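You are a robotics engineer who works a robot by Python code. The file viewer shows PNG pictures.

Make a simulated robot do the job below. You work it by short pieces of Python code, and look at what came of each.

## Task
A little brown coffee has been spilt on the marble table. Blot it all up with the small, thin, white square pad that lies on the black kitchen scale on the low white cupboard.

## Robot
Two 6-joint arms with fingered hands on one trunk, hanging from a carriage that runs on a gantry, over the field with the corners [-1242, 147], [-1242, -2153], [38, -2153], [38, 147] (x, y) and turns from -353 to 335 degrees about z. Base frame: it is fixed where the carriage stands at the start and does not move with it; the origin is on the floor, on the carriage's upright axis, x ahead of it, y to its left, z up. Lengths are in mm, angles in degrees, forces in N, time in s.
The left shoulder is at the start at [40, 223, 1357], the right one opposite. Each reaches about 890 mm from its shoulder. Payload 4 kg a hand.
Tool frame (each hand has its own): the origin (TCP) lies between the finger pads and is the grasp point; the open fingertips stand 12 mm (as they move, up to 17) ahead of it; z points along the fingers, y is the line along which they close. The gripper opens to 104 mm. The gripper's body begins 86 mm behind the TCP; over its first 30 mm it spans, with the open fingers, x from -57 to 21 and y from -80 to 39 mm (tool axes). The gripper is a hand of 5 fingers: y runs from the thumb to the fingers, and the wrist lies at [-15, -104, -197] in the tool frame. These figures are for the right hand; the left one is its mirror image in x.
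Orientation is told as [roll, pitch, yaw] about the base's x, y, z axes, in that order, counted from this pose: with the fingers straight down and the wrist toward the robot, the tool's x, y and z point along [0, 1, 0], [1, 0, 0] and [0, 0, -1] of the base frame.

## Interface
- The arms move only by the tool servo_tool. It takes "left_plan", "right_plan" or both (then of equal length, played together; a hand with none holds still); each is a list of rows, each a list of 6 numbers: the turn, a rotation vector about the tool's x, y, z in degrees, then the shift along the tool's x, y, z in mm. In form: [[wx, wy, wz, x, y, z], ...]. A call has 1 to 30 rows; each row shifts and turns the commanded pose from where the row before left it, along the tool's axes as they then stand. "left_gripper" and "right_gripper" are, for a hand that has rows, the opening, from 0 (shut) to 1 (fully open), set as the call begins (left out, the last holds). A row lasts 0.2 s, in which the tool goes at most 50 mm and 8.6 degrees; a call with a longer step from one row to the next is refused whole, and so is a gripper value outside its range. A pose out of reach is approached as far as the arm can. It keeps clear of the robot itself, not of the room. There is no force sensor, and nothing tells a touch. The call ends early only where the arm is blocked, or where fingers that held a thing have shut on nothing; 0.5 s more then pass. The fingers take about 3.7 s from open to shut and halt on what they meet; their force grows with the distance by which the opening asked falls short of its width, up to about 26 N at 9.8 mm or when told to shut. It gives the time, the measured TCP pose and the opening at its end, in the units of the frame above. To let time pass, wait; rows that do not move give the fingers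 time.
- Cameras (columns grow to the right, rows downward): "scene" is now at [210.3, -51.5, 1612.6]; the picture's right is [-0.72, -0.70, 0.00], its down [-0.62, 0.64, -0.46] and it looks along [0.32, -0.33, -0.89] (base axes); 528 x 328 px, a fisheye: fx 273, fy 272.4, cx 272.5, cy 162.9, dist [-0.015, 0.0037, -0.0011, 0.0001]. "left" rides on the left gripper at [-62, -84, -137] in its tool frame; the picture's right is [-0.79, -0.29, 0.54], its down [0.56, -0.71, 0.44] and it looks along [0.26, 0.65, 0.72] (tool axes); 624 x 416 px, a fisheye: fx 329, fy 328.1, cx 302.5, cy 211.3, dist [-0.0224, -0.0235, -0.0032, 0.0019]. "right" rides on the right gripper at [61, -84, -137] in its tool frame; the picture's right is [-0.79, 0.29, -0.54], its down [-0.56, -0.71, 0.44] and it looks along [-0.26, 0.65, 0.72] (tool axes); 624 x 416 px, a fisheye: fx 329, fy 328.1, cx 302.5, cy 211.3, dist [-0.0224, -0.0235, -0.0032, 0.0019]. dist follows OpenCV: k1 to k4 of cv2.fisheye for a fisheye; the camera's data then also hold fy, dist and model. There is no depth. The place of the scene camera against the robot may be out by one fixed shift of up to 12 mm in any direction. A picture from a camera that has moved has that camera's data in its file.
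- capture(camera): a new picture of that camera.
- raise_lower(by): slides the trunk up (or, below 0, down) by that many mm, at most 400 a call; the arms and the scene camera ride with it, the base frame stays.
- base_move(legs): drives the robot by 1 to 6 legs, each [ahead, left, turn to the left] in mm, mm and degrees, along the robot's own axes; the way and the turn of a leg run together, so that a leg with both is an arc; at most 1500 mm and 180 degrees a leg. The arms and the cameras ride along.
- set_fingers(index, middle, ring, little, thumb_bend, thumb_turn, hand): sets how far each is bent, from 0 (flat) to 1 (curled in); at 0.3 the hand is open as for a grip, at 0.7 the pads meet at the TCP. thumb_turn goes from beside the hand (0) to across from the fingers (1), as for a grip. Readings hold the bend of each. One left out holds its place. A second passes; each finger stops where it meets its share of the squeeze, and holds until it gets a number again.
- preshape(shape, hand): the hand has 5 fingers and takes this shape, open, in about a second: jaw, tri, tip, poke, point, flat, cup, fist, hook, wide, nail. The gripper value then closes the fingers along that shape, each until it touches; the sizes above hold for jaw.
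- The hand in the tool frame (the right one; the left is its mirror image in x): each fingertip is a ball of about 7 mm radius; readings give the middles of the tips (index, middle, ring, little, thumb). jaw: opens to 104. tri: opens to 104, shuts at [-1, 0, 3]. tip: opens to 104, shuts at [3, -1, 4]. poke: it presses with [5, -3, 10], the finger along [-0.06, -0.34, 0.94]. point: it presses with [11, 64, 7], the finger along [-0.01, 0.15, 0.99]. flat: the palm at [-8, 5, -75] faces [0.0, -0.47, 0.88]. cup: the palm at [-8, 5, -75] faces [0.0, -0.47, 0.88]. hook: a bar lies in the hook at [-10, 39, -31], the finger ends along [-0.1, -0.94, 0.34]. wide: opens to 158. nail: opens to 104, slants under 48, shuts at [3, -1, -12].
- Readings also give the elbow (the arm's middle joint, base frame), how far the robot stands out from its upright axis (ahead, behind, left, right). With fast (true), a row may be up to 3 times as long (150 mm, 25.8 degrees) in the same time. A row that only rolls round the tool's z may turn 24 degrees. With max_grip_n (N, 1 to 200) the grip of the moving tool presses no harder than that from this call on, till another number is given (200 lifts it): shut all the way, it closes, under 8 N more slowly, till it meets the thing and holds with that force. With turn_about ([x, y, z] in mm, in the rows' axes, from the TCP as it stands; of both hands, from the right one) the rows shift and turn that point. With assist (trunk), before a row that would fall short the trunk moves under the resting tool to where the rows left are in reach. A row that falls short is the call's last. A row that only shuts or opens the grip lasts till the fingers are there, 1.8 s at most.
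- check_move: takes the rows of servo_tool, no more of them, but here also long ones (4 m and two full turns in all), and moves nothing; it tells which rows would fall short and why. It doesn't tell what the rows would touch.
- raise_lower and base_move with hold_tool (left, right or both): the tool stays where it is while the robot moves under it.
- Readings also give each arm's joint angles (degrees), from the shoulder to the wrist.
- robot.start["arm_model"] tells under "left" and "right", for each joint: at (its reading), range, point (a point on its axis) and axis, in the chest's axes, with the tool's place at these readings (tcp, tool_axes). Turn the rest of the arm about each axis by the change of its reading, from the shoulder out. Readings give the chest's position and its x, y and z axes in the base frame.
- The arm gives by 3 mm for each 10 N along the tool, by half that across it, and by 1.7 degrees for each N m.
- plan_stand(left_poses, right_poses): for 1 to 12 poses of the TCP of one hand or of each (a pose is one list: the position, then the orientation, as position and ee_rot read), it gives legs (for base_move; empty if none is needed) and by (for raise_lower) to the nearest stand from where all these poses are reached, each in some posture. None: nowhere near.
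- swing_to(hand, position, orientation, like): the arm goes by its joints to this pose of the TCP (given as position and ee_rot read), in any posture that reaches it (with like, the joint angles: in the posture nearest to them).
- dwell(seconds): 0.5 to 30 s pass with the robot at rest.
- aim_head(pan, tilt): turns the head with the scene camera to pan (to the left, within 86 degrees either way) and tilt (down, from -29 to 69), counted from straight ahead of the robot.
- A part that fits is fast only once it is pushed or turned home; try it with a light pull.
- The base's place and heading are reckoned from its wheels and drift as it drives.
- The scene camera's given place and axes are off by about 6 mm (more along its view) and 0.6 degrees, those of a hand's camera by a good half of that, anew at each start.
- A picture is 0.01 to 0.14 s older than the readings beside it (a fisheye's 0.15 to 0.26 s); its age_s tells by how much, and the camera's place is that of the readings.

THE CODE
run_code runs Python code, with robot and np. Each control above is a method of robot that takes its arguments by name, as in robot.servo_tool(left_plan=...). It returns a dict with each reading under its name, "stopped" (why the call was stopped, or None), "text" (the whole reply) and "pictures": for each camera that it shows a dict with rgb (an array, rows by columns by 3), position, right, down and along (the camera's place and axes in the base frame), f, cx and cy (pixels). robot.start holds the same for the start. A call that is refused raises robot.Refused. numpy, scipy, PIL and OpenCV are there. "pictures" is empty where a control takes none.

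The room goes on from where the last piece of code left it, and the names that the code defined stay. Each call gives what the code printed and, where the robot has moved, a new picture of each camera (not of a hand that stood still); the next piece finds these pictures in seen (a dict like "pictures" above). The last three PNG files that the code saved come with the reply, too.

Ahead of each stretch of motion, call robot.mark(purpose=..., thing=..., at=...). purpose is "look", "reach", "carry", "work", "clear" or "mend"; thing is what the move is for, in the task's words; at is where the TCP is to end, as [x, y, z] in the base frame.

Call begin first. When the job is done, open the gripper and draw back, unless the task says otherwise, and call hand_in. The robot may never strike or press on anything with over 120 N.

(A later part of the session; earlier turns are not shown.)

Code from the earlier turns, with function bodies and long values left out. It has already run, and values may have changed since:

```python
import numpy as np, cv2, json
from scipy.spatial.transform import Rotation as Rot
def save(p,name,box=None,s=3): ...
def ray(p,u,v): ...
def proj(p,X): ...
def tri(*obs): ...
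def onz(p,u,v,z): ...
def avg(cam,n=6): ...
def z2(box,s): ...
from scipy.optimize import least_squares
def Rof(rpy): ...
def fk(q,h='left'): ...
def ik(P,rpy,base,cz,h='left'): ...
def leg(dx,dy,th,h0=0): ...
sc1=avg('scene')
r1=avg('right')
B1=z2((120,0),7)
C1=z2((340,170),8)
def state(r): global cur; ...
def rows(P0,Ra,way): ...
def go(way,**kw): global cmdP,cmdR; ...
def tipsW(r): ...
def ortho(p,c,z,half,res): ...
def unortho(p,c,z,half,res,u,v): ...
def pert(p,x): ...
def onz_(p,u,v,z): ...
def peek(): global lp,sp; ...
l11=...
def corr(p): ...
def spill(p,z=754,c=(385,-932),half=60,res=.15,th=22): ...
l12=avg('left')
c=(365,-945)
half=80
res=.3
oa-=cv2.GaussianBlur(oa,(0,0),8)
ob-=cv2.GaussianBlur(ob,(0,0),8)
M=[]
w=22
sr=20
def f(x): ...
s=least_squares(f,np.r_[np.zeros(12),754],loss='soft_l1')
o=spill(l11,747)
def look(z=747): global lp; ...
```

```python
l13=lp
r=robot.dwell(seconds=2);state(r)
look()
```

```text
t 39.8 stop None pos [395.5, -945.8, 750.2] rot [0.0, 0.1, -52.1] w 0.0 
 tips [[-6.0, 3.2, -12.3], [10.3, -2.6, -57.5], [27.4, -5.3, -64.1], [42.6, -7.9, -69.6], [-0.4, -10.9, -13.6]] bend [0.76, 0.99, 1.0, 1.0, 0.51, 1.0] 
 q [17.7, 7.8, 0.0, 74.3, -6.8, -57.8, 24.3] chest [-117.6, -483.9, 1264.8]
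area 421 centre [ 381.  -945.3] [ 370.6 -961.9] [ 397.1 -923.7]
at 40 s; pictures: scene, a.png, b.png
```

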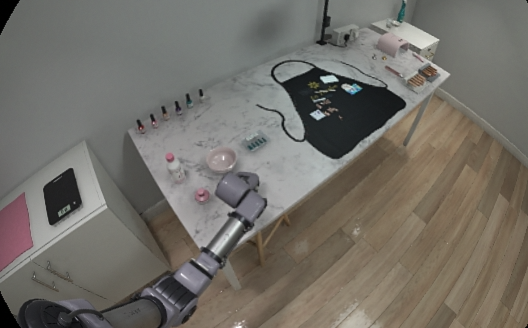

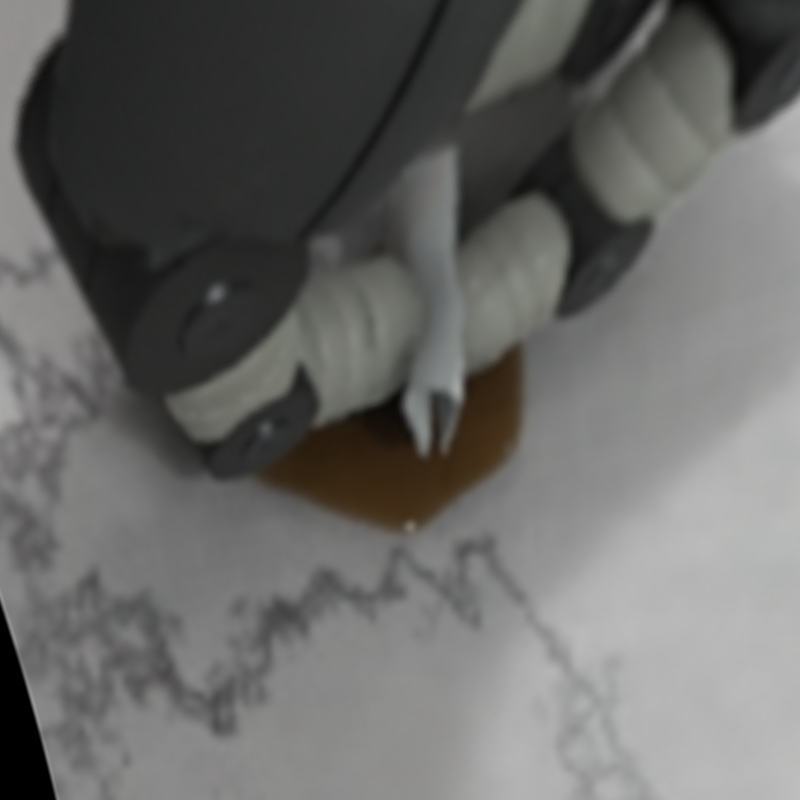

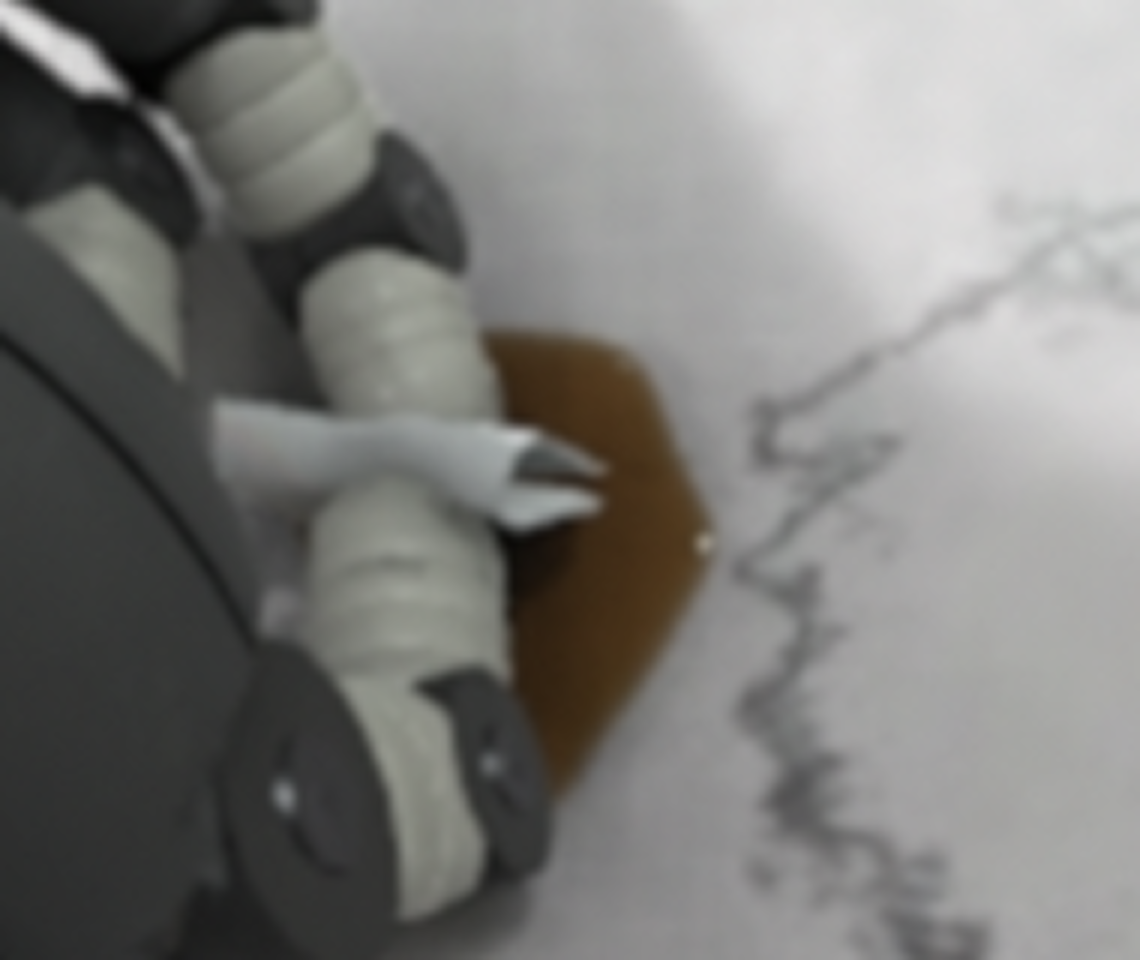

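```python
l14=lp
def match(pa,pb,c=(365,-945),half=80,res=.3,z=752,thr=.9):
    oa=ortho(corr(pa),c,z,half,res).mean(2).astype(np.float32);ob=ortho(corr(pb),c,z,half,res).mean(2).astype(np.float32)
    oa-=cv2.GaussianBlur(oa,(0,0),8);ob-=cv2.GaussianBlur(ob,(0,0),8)
    M=[];w=22;sr=20
    for b in range(50,490,35):
      for a in range(50,490,35):
        T=oa[b-w:b+w+1,a-w:a+w+1]
        if T.std()<1.5: continue
        rs=cv2.matchTemplate(ob[b-w-sr:b+w+sr+1,a-w-sr:a+w+sr+1],T,cv2.TM_CCOEFF_NORMED);_,mx,_,loc=cv2.minMaxLoc(rs)
        if mx>thr: M.append((unortho(corr(pa),c,z,half,res,a,b),unortho(corr(pb),c,z,half,res,a-sr+loc[0],b-sr+loc[1])))
    return M
M=match(l12,l14)
for z in (745,755):
    s=least_squares(lambda x:np.concatenate([(proj(pert(corr(l12),x),onz_(corr(l12),*m[0],z))-m[1])/.3 for m in M]),np.r_[0,0,0,0,0,-15.],loss='cauchy')
    tcp=np.array([394.1,-943.4,764.9])-l12['position']
    print(len(M),z,s.x.round(2),(Rot.from_rotvec(np.radians(s.x[:3])).apply(tcp)-tcp+s.x[3:]).round(1))
print(np.array(fk([17.2,8.1,0,78,-6.3,-61,23.9])[0])-fk([17.7,7.8,0,74.3,-6.8,-57.8,24.3])[0])
save(np.clip(255*(np.hstack([l13['rgb'][245:345,255:355],l14['rgb'][245:345,255:355]])/170)**.7,0,255),'a.png',s=8)
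```

```text
64 745 [  0.04   0.04  -0.     1.44  -2.77 -17.81] [  1.3  -2.7 -17.9]
64 755 [  0.04   0.04  -0.     1.35  -2.59 -16.69] [  1.2  -2.5 -16.8]
[-2.63176896 -0.17022399 16.07319181]
at 40 s; pictures: a.png
```

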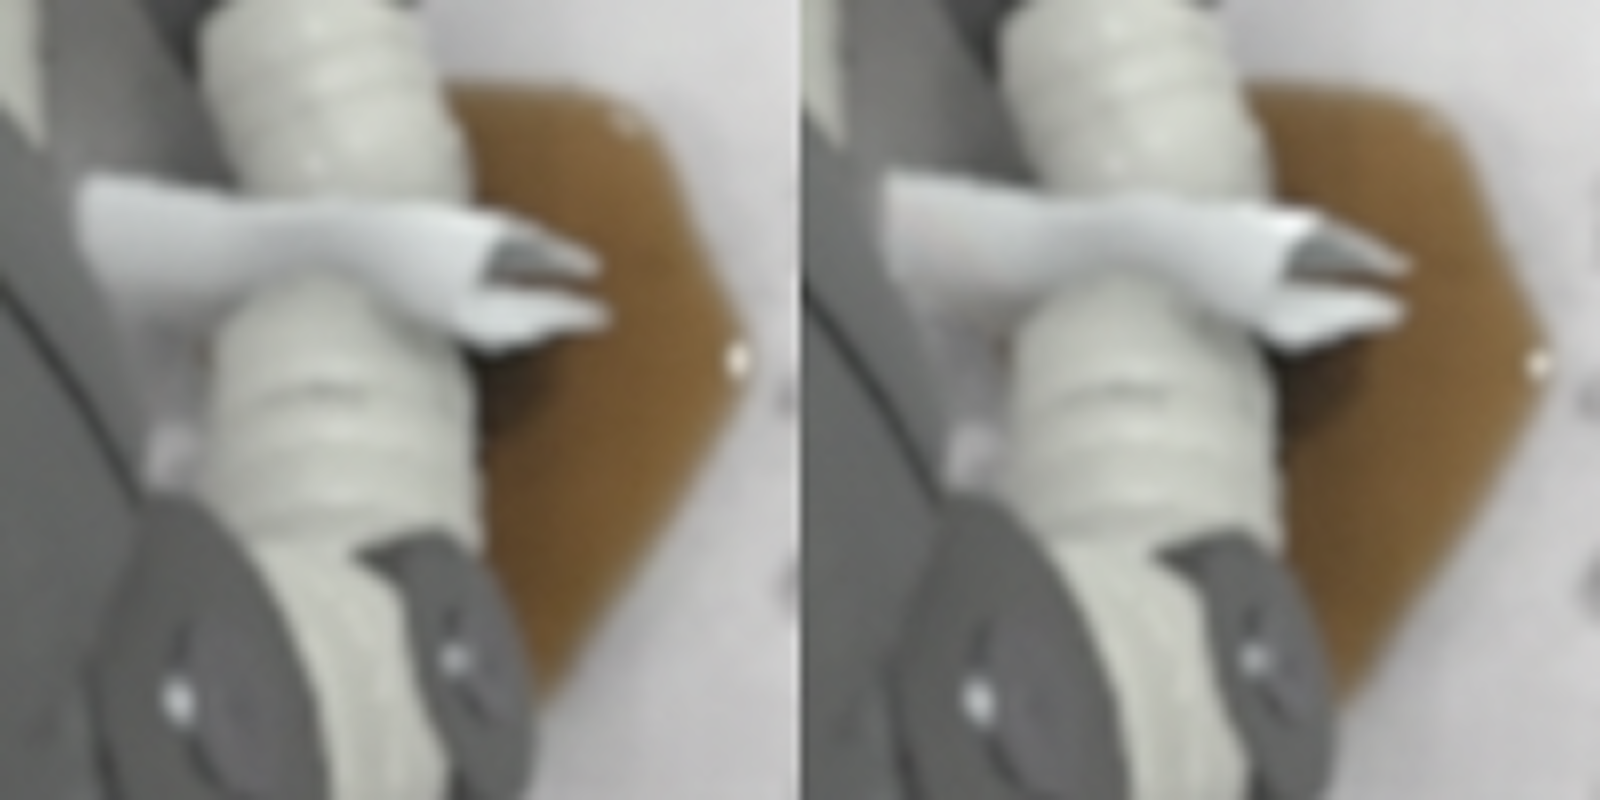

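```python
robot.mark(purpose='work',thing='spilt coffee',at=[394,-944.5,745])
r=go([([394,-944.5,745],[0,0,-52],2),([394,-944.5,745],[0,0,-52],10)])
look();l15=lp
def moved(pa,pb,z=753):
    M=match(pa,pb)
    s=least_squares(lambda x:np.concatenate([(proj(pert(corr(pa),x),onz_(corr(pa),*m[0],z))-m[1])/.3 for m in M]),np.r_[0,0,0,pb['position']-pa['position']],loss='cauchy')
    print('camera moved',len(M),s.x.round(2))
moved(l12,l15)
```

```text
t 42.2 stop None pos [394.1, -946.0, 746.4] rot [0.0, 0.1, -52.1] w 0.0 
 tips [[-6.0, 3.2, -12.3], [10.3, -2.6, -57.5], [27.4, -5.3, -64.1], [42.6, -7.9, -69.6], [-0.4, -10.9, -13.6]] bend [0.76, 0.99, 1.0, 1.0, 0.51, 1.0] 
 q [17.7, 7.6, 0.0, 73.8, -7.1, -57.2, 24.5] chest [-117.6, -483.9, 1264.8]
area 286 centre [ 380.2 -948.5] [ 371.5 -963.7] [ 393.1 -929.7]
camera moved 56 [ -0.17  -0.13  -0.01  -0.76  -2.15 -20.55]
at 42 s; pictures: scene, left, a.png, b.png
```

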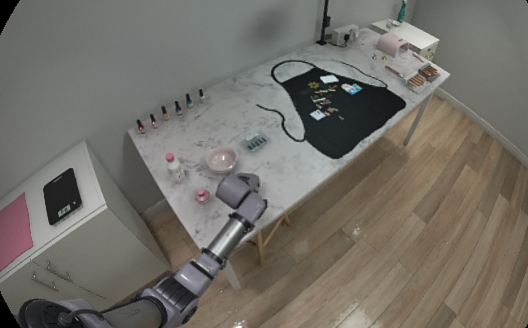

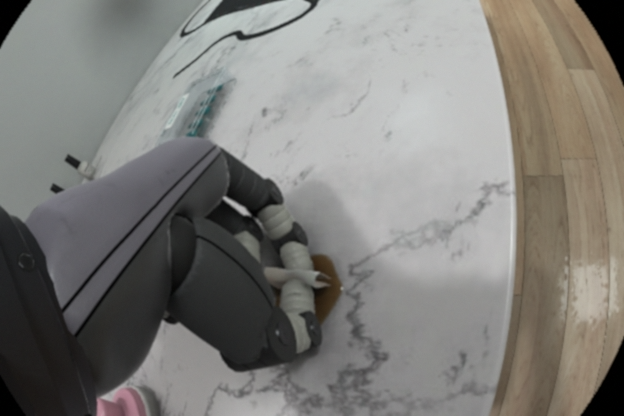

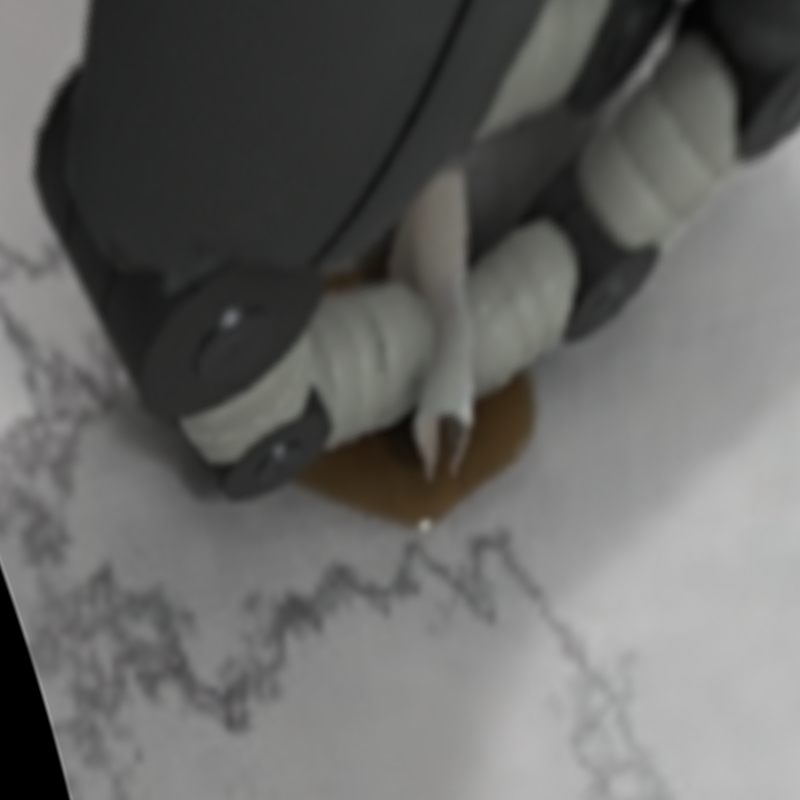

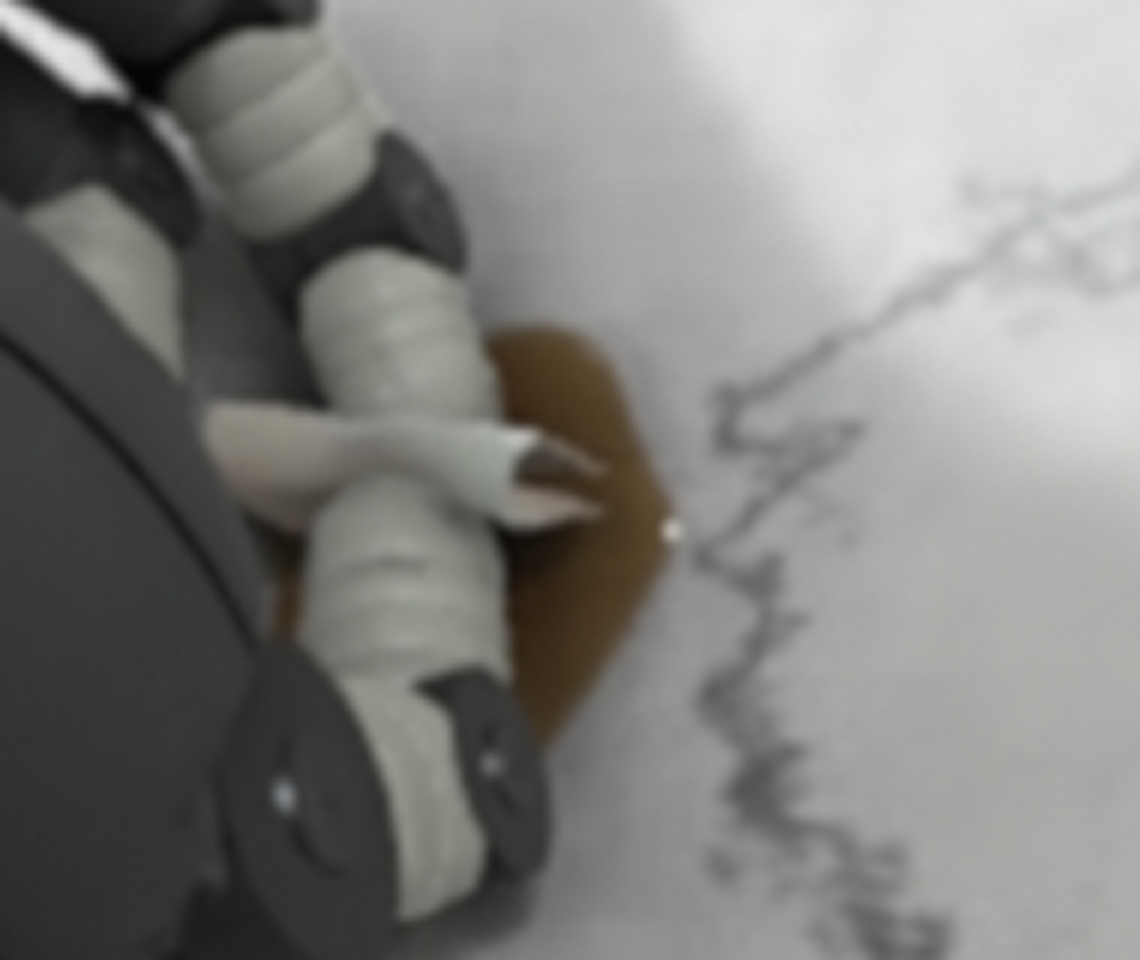

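```python
robot.mark(purpose='work',thing='spilt coffee',at=[394,-944.5,743.5])
r=go([([394,-944.5,743.5],[0,0,-52],2),([394,-944.5,743.5],[0,0,-52],20)])
look(750);l16=lp;moved(l12,l16)
```

```text
t 46.7 stop None pos [394.2, -946.0, 746.0] rot [0.0, 0.1, -52.1] w 0.0 
 tips [[-6.0, 3.2, -12.3], [10.3, -2.6, -57.5], [27.4, -5.3, -64.1], [42.6, -7.9, -69.6], [-0.4, -10.9, -13.6]] bend [0.76, 0.99, 1.0, 1.0, 0.51, 1.0] 
 q [17.7, 7.6, 0.0, 73.7, -7.1, -57.1, 24.5] chest [-117.6, -483.9, 1264.9]
area 227 centre [ 377.8 -946.8] [ 369.8 -960.7] [ 408.2 -930.3]
camera moved 56 [ -0.18  -0.07  -0.01  -0.54  -2.2  -20.91]
at 47 s; pictures: scene, a.png, b.png
```

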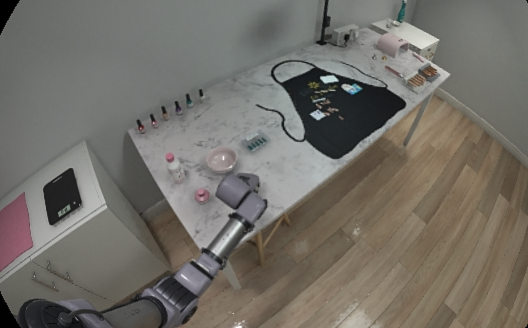

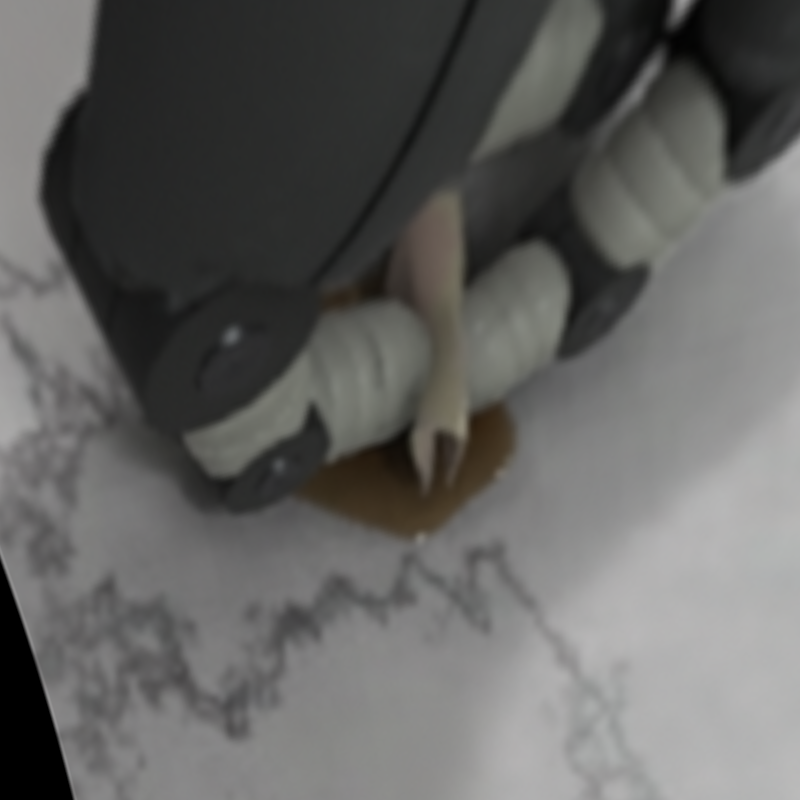

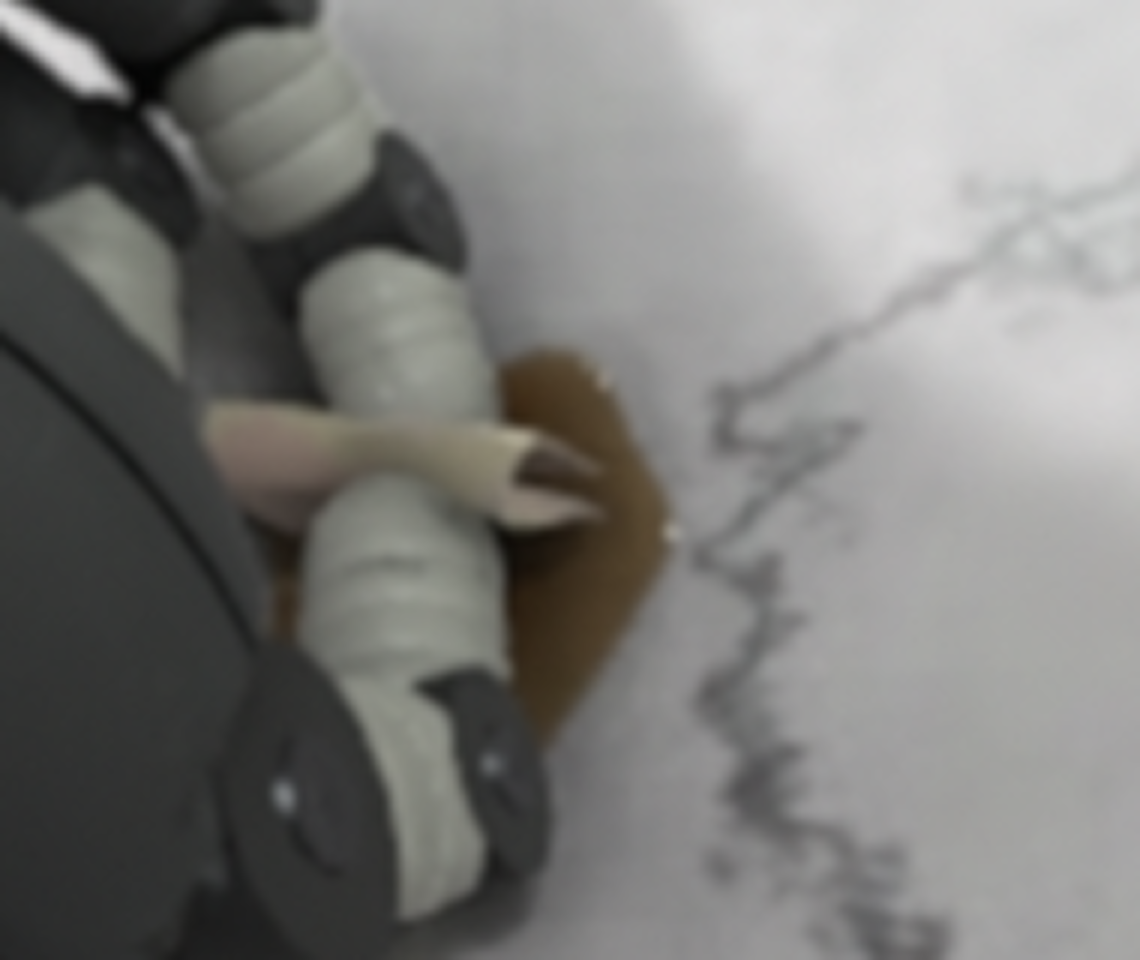

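```python
r=robot.dwell(seconds=8);state(r)
look(750);l17=lp
```

```text
t 54.7 stop None pos [394.2, -946.0, 746.0] rot [0.0, 0.1, -52.1] w 0.0 
 tips [[-6.0, 3.2, -12.3], [10.3, -2.6, -57.5], [27.4, -5.3, -64.1], [42.6, -7.9, -69.6], [-0.4, -10.9, -13.6]] bend [0.76, 0.99, 1.0, 1.0, 0.51, 1.0] 
 q [17.7, 7.6, 0.0, 73.7, -7.1, -57.1, 24.5] chest [-117.6, -483.9, 1264.9]
area 355 centre [ 391.  -947.7] [ 370. -957.] [ 420.2 -930.7]
at 55 s; pictures: scene, a.png, b.png
```

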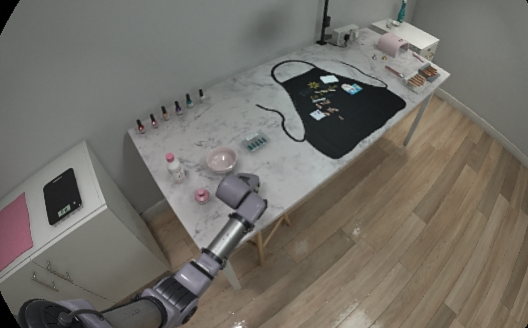

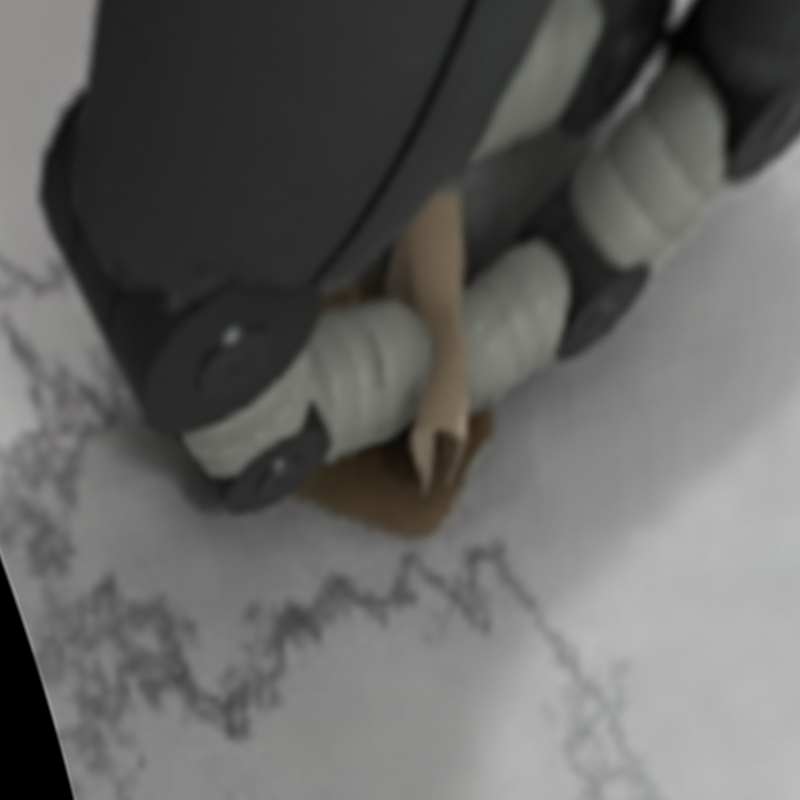

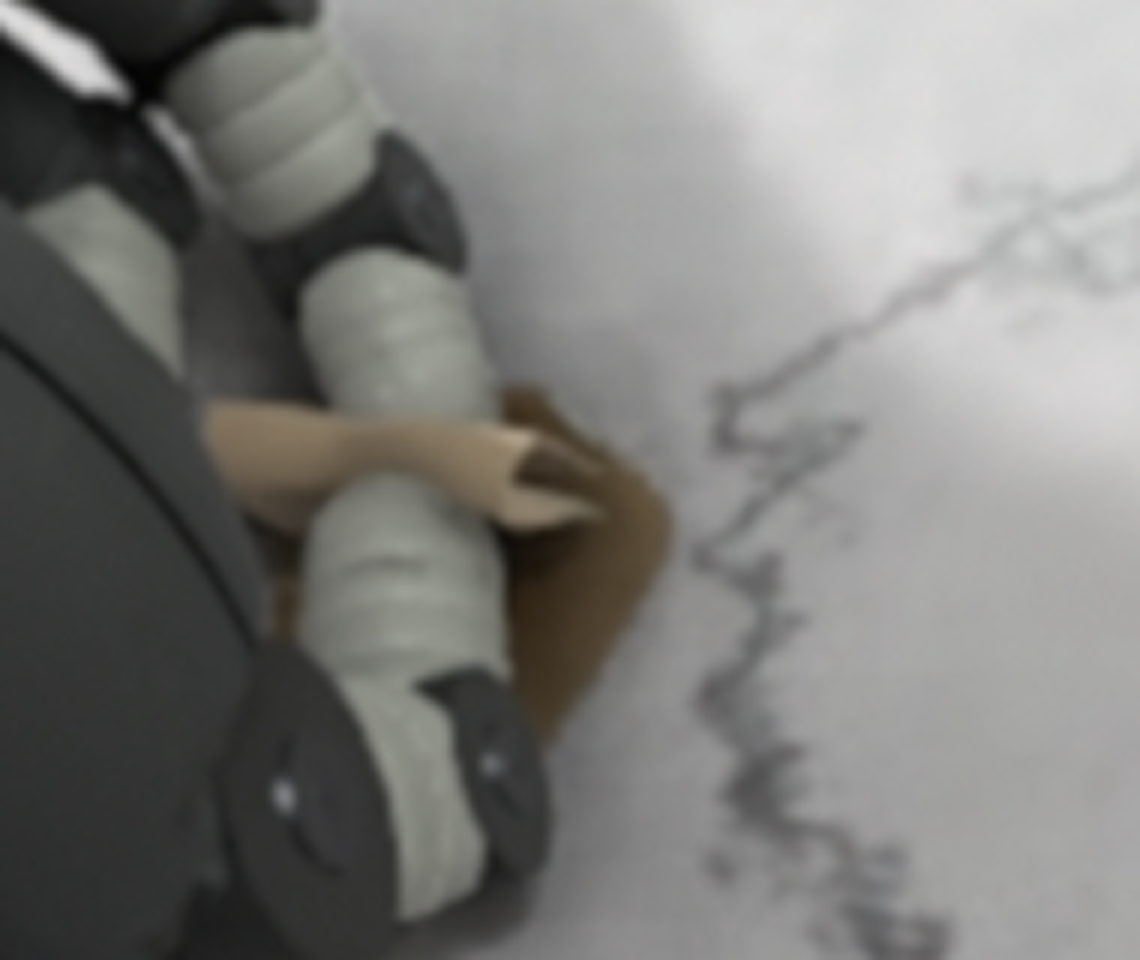

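```python
robot.mark(purpose='work',thing='spilt coffee',at=[393,-932,744])
r=go([([394,-943,750],[0,0,-52],1),([393,-932,750],[0,0,-52],2),([393,-932,744],[0,0,-52],2),([393,-932,744],[0,0,-52],25)])
look(750);l18=lp
```

```text
t 60.8 stop None pos [392.2, -933.1, 745.6] rot [0.0, 0.1, -52.1] w 0.0 
 tips [[-6.0, 3.2, -12.3], [10.3, -2.6, -57.5], [27.4, -5.3, -64.1], [42.6, -7.9, -69.6], [-0.4, -10.9, -13.6]] bend [0.76, 0.99, 1.0, 1.0, 0.51, 1.0] 
 q [15.4, 8.1, 0.0, 76.8, -6.5, -58.0, 24.6] chest [-117.5, -484.0, 1264.8]
area 462 centre [ 386.8 -941.1] [ 367.9 -954. ] [ 416.6 -925.6]
at 61 s; pictures: scene, left, a.png, b.png
```

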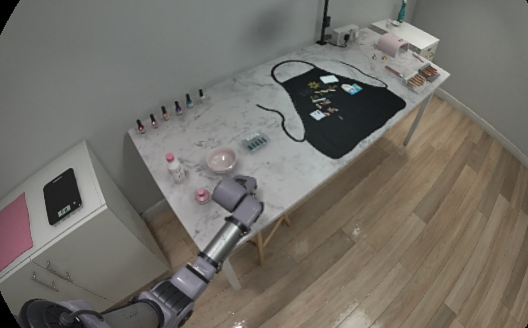

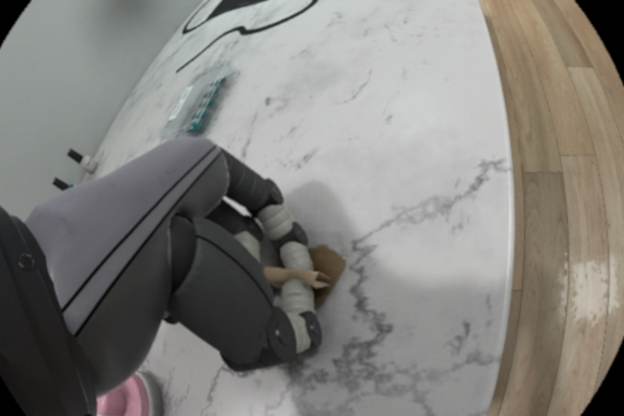

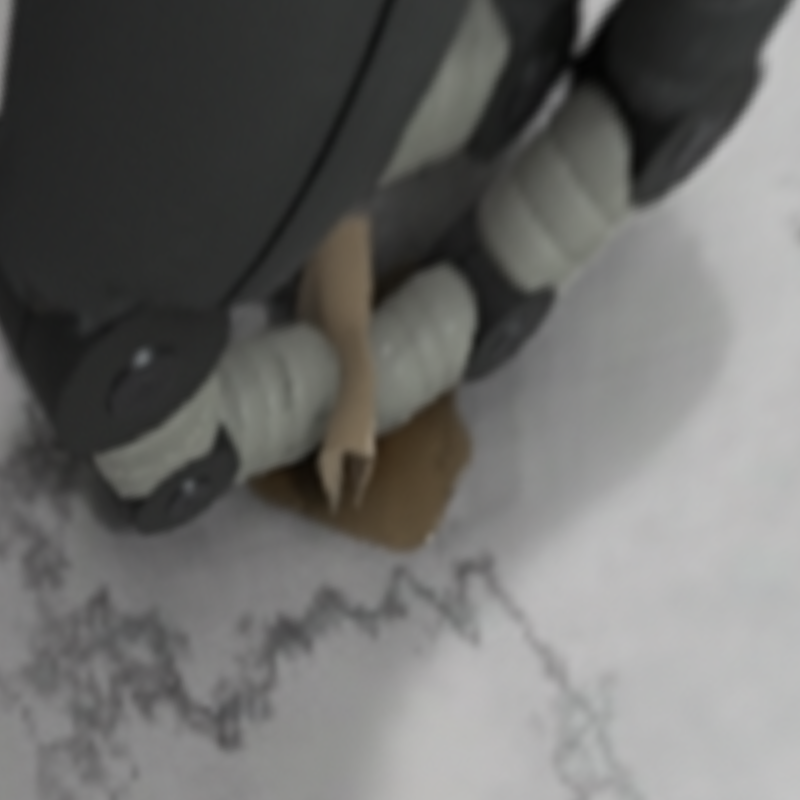

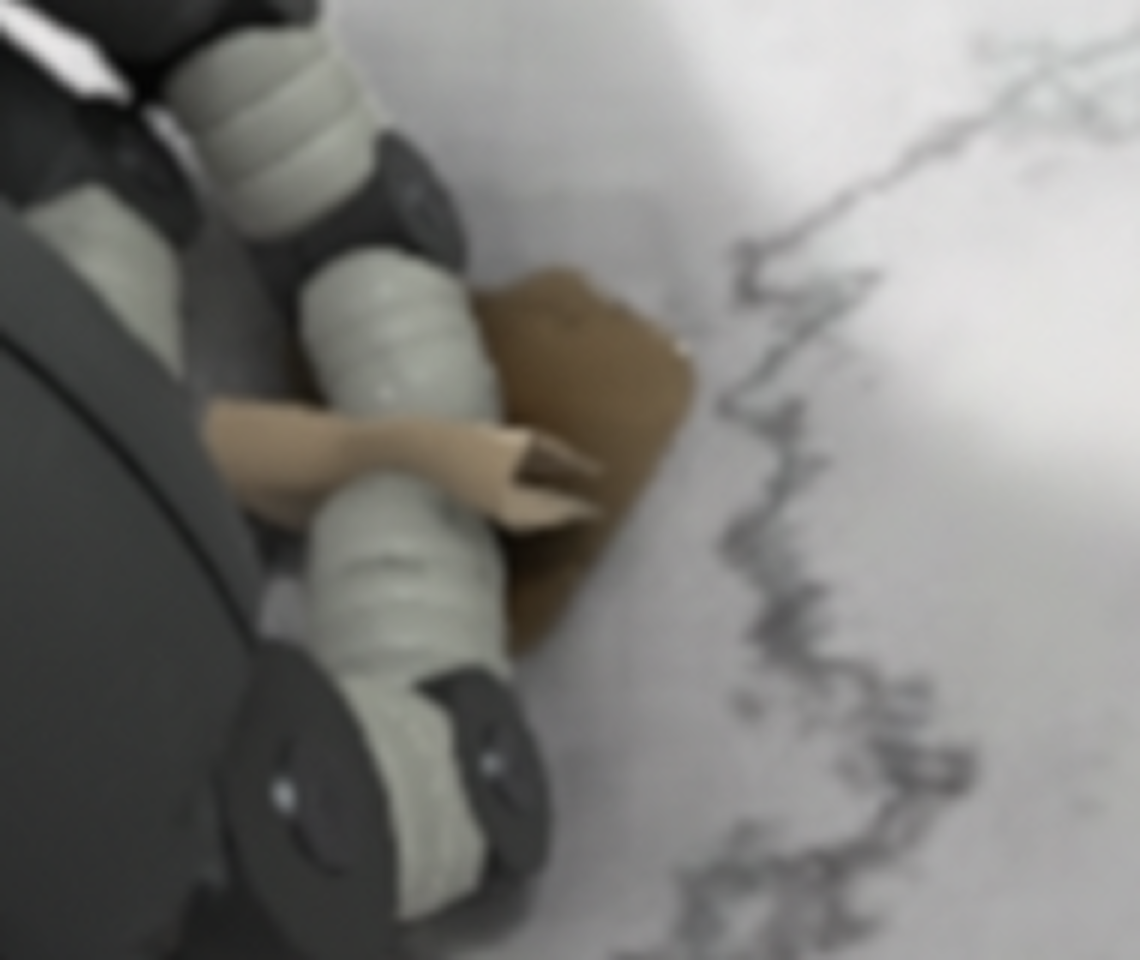

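```python
r=robot.dwell(seconds=12);state(r)
look(750);l19=lp
def col(p,u,v): return p['rgb'][v-1:v+2,u-1:u+2].mean((0,1))
for n,p in [('14',l14),('15',l15),('16',l16),('17',l17),('18',l18),('19',l19)]:
    ref=col(p,296,252);uv=proj(corr(p),[374,-943,750]).round().astype(int)
    print(n,'pad',(col(p,273,272)/ref).round(2),(col(p,309,276)/ref).round(2),'spill',(col(p,*uv)/ref).round(2))
```

```text
t 72.8 stop None pos [392.2, -933.1, 745.6] rot [0.0, 0.1, -52.1] w 0.0 
 tips [[-6.0, 3.2, -12.3], [10.3, -2.6, -57.5], [27.4, -5.3, -64.1], [42.6, -7.9, -69.6], [-0.4, -10.9, -13.6]] bend [0.76, 0.99, 1.0, 1.0, 0.51, 1.0] 
 q [15.4, 8.1, 0.0, 76.8, -6.5, -58.0, 24.6] chest [-117.5, -484.0, 1264.8]
area 417 centre [ 387.2 -940.6] [ 367.9 -952.6] [ 416.6 -932.4]
14 pad [0.92 0.91 0.94] [0.99 1.01 1.07] spill [0.48 0.33 0.18]
15 pad [0.9  0.85 0.84] [0.95 0.96 0.97] spill [0.48 0.35 0.23]
16 pad [0.86 0.74 0.72] [0.9  0.84 0.76] spill [0.49 0.39 0.27]
17 pad [0.86 0.74 0.64] [0.9  0.78 0.67] spill [0.51 0.41 0.32]
18 pad [0.86 0.74 0.64] [0.91 0.79 0.68] spill [0.64 0.53 0.4 ]
19 pad [0.86 0.74 0.64] [0.91 0.79 0.68] spill [0.65 0.53 0.41]
at 73 s; pictures: scene, a.png, b.png
```

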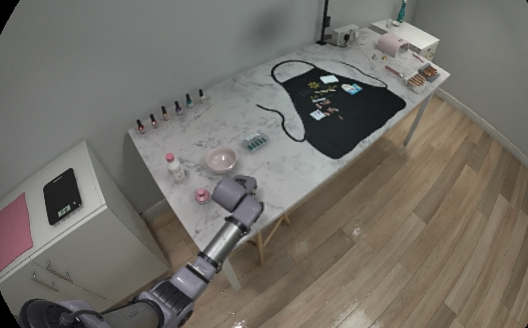

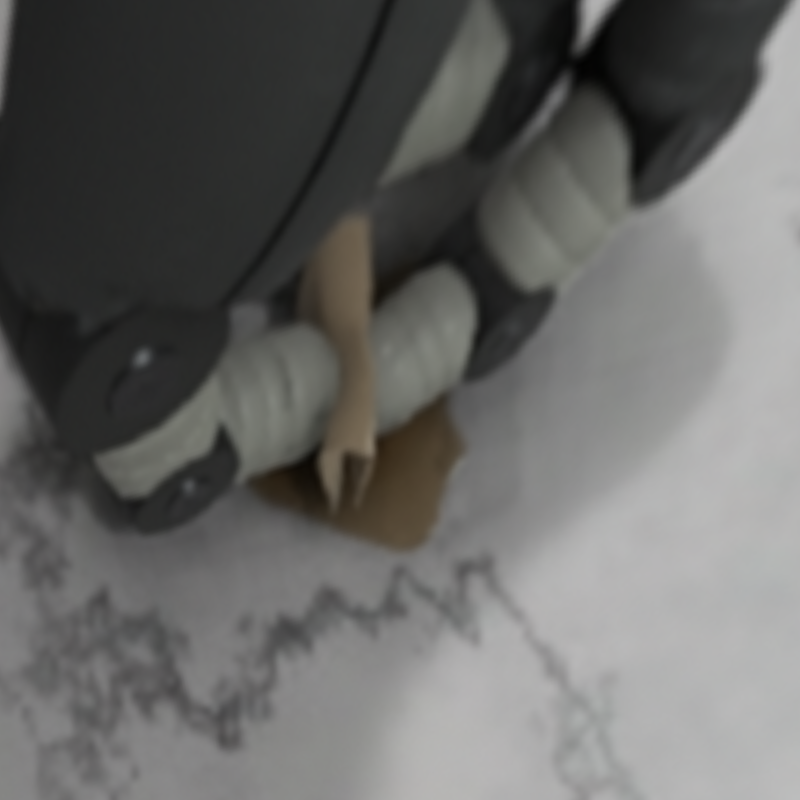

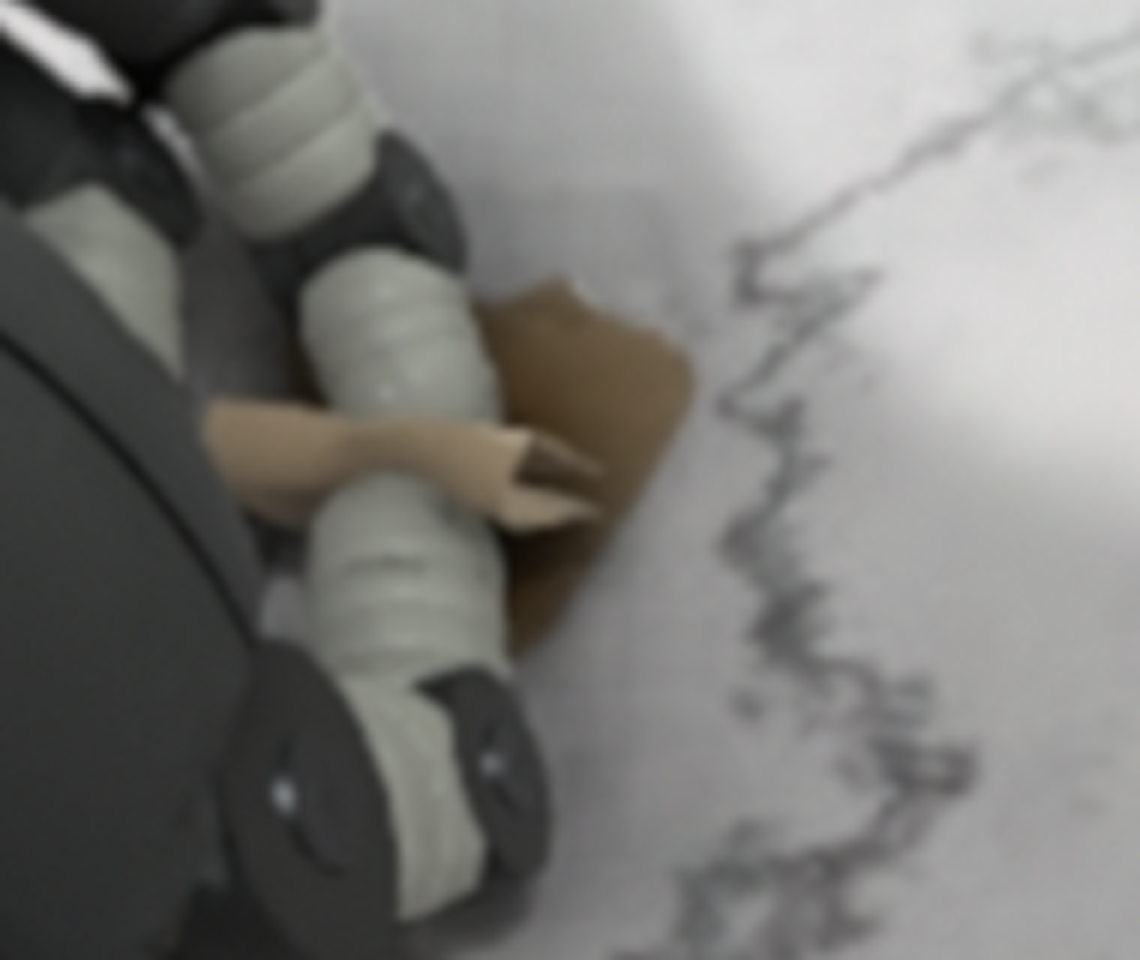

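```python
robot.mark(purpose='work',thing='spilt coffee',at=[392,-932,745.5])
r=go([([392,-932,745.5],[0,0,-52],2),([392,-932,745.5],[0,0,-52],10)],left_gripper=0.42)
look(750);l20=lp
```

```text
t 76.2 stop None pos [390.8, -932.6, 746.3] rot [0.0, 0.0, -52.1] w 42.9 
 tips [[-9.2, 28.6, -12.0], [9.9, -2.7, -47.5], [25.9, -7.3, -56.5], [41.7, -9.9, -61.7], [-1.2, -29.6, -13.2]] bend [0.62, 0.93, 0.95, 0.96, 0.41, 1.0] 
 q [15.2, 8.1, 0.0, 77.1, -6.6, -58.1, 24.6] chest [-117.6, -483.9, 1264.9]
area 513 centre [ 394.1 -942.5] [ 375.8 -955.9] [ 412.4 -929.2]
at 76 s; pictures: scene, left, a.png, b.png
```

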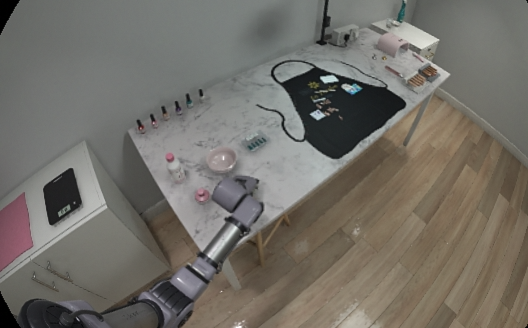

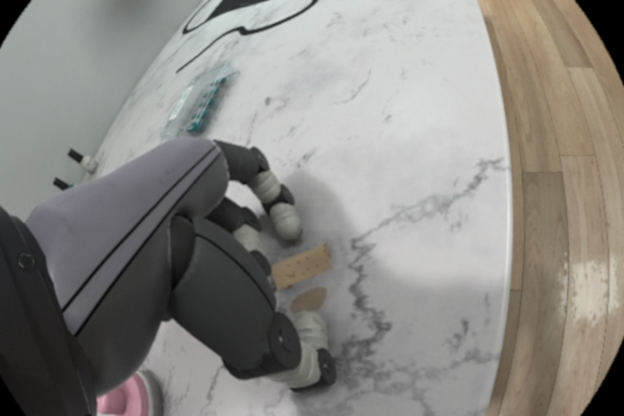

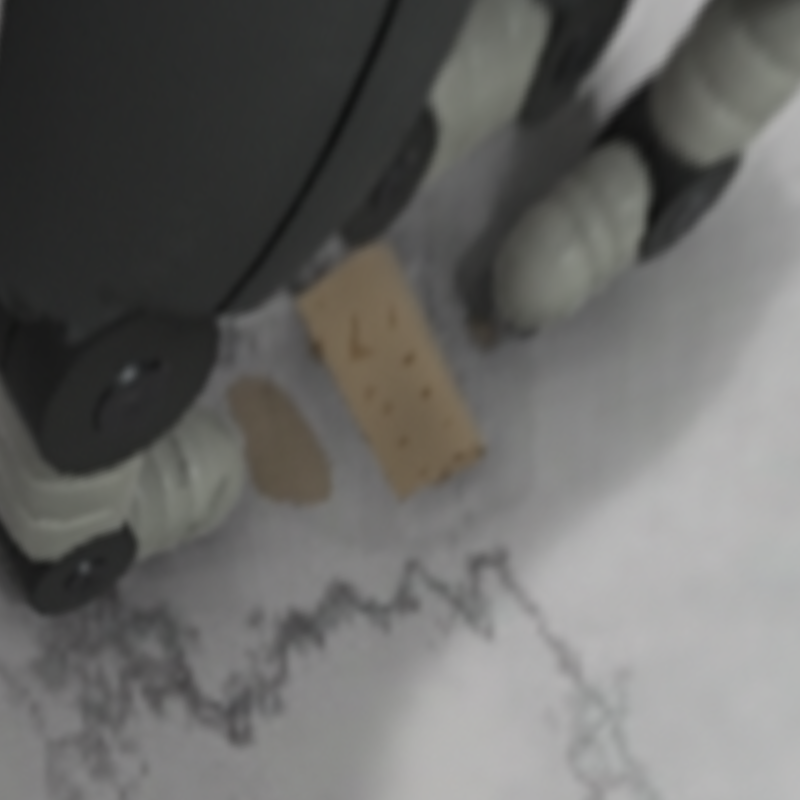

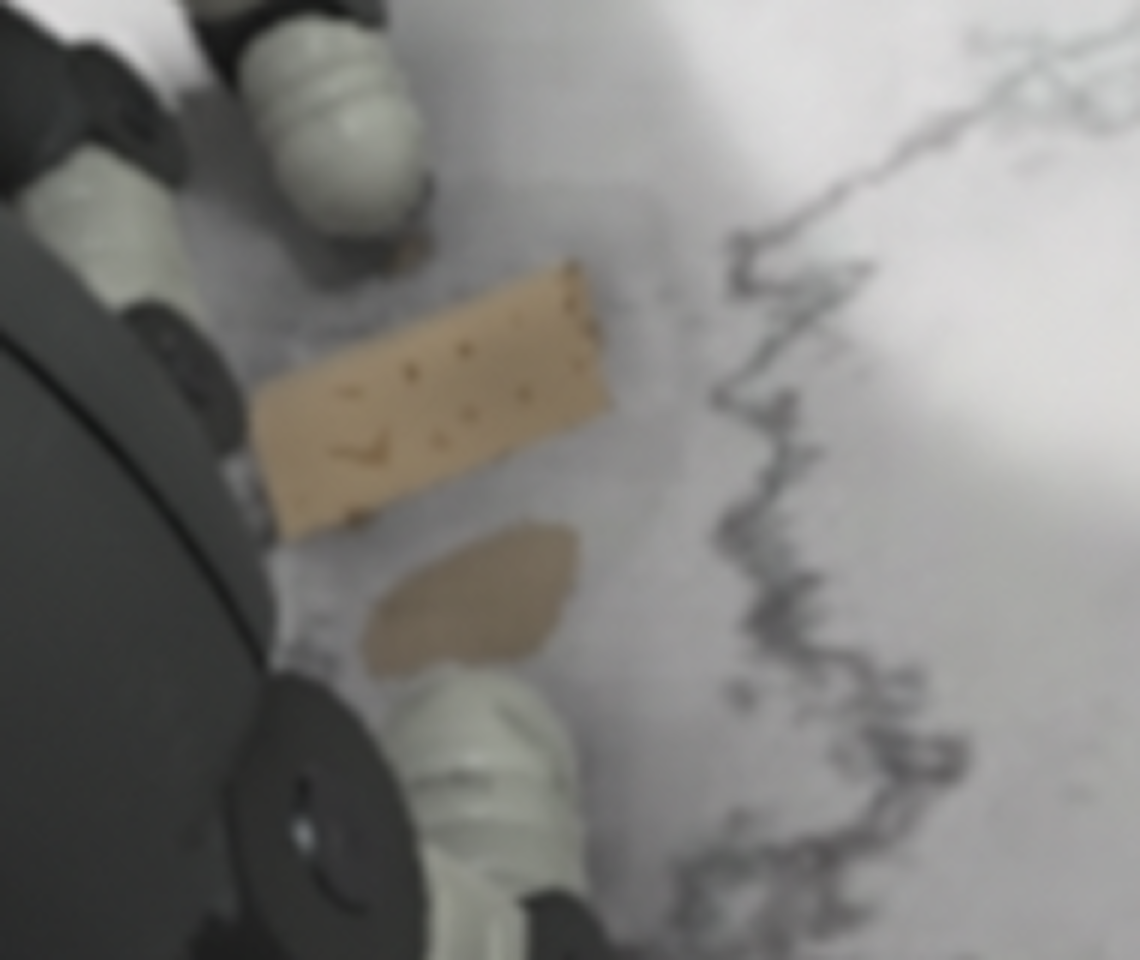

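```python
robot.mark(purpose='work',thing='spilt coffee',at=[380,-910,744])
r=go([([391,-930,744],[0,0,-52],2),([380,-910,744],[0,0,-52],10),([380,-910,744],[0,0,-52],6)])
look(750);l21=lp
```

```text
t 79.9 stop None pos [380.5, -911.0, 745.8] rot [0.0, 0.0, -52.1] w 42.4 
 tips [[-8.2, 27.9, -12.9], [9.9, -2.7, -47.5], [25.9, -7.3, -56.5], [41.7, -9.9, -61.7], [-1.2, -29.6, -13.2]] bend [0.63, 0.93, 0.95, 0.96, 0.41, 1.0] 
 q [10.7, 8.0, 0.0, 83.0, -6.9, -59.6, 25.1] chest [-117.5, -484.0, 1264.9]
area 656 centre [ 385.5 -931.7] [ 368.9 -951.7] [ 403.7 -912.7]
at 80 s; pictures: scene, left, a.png, b.png
```

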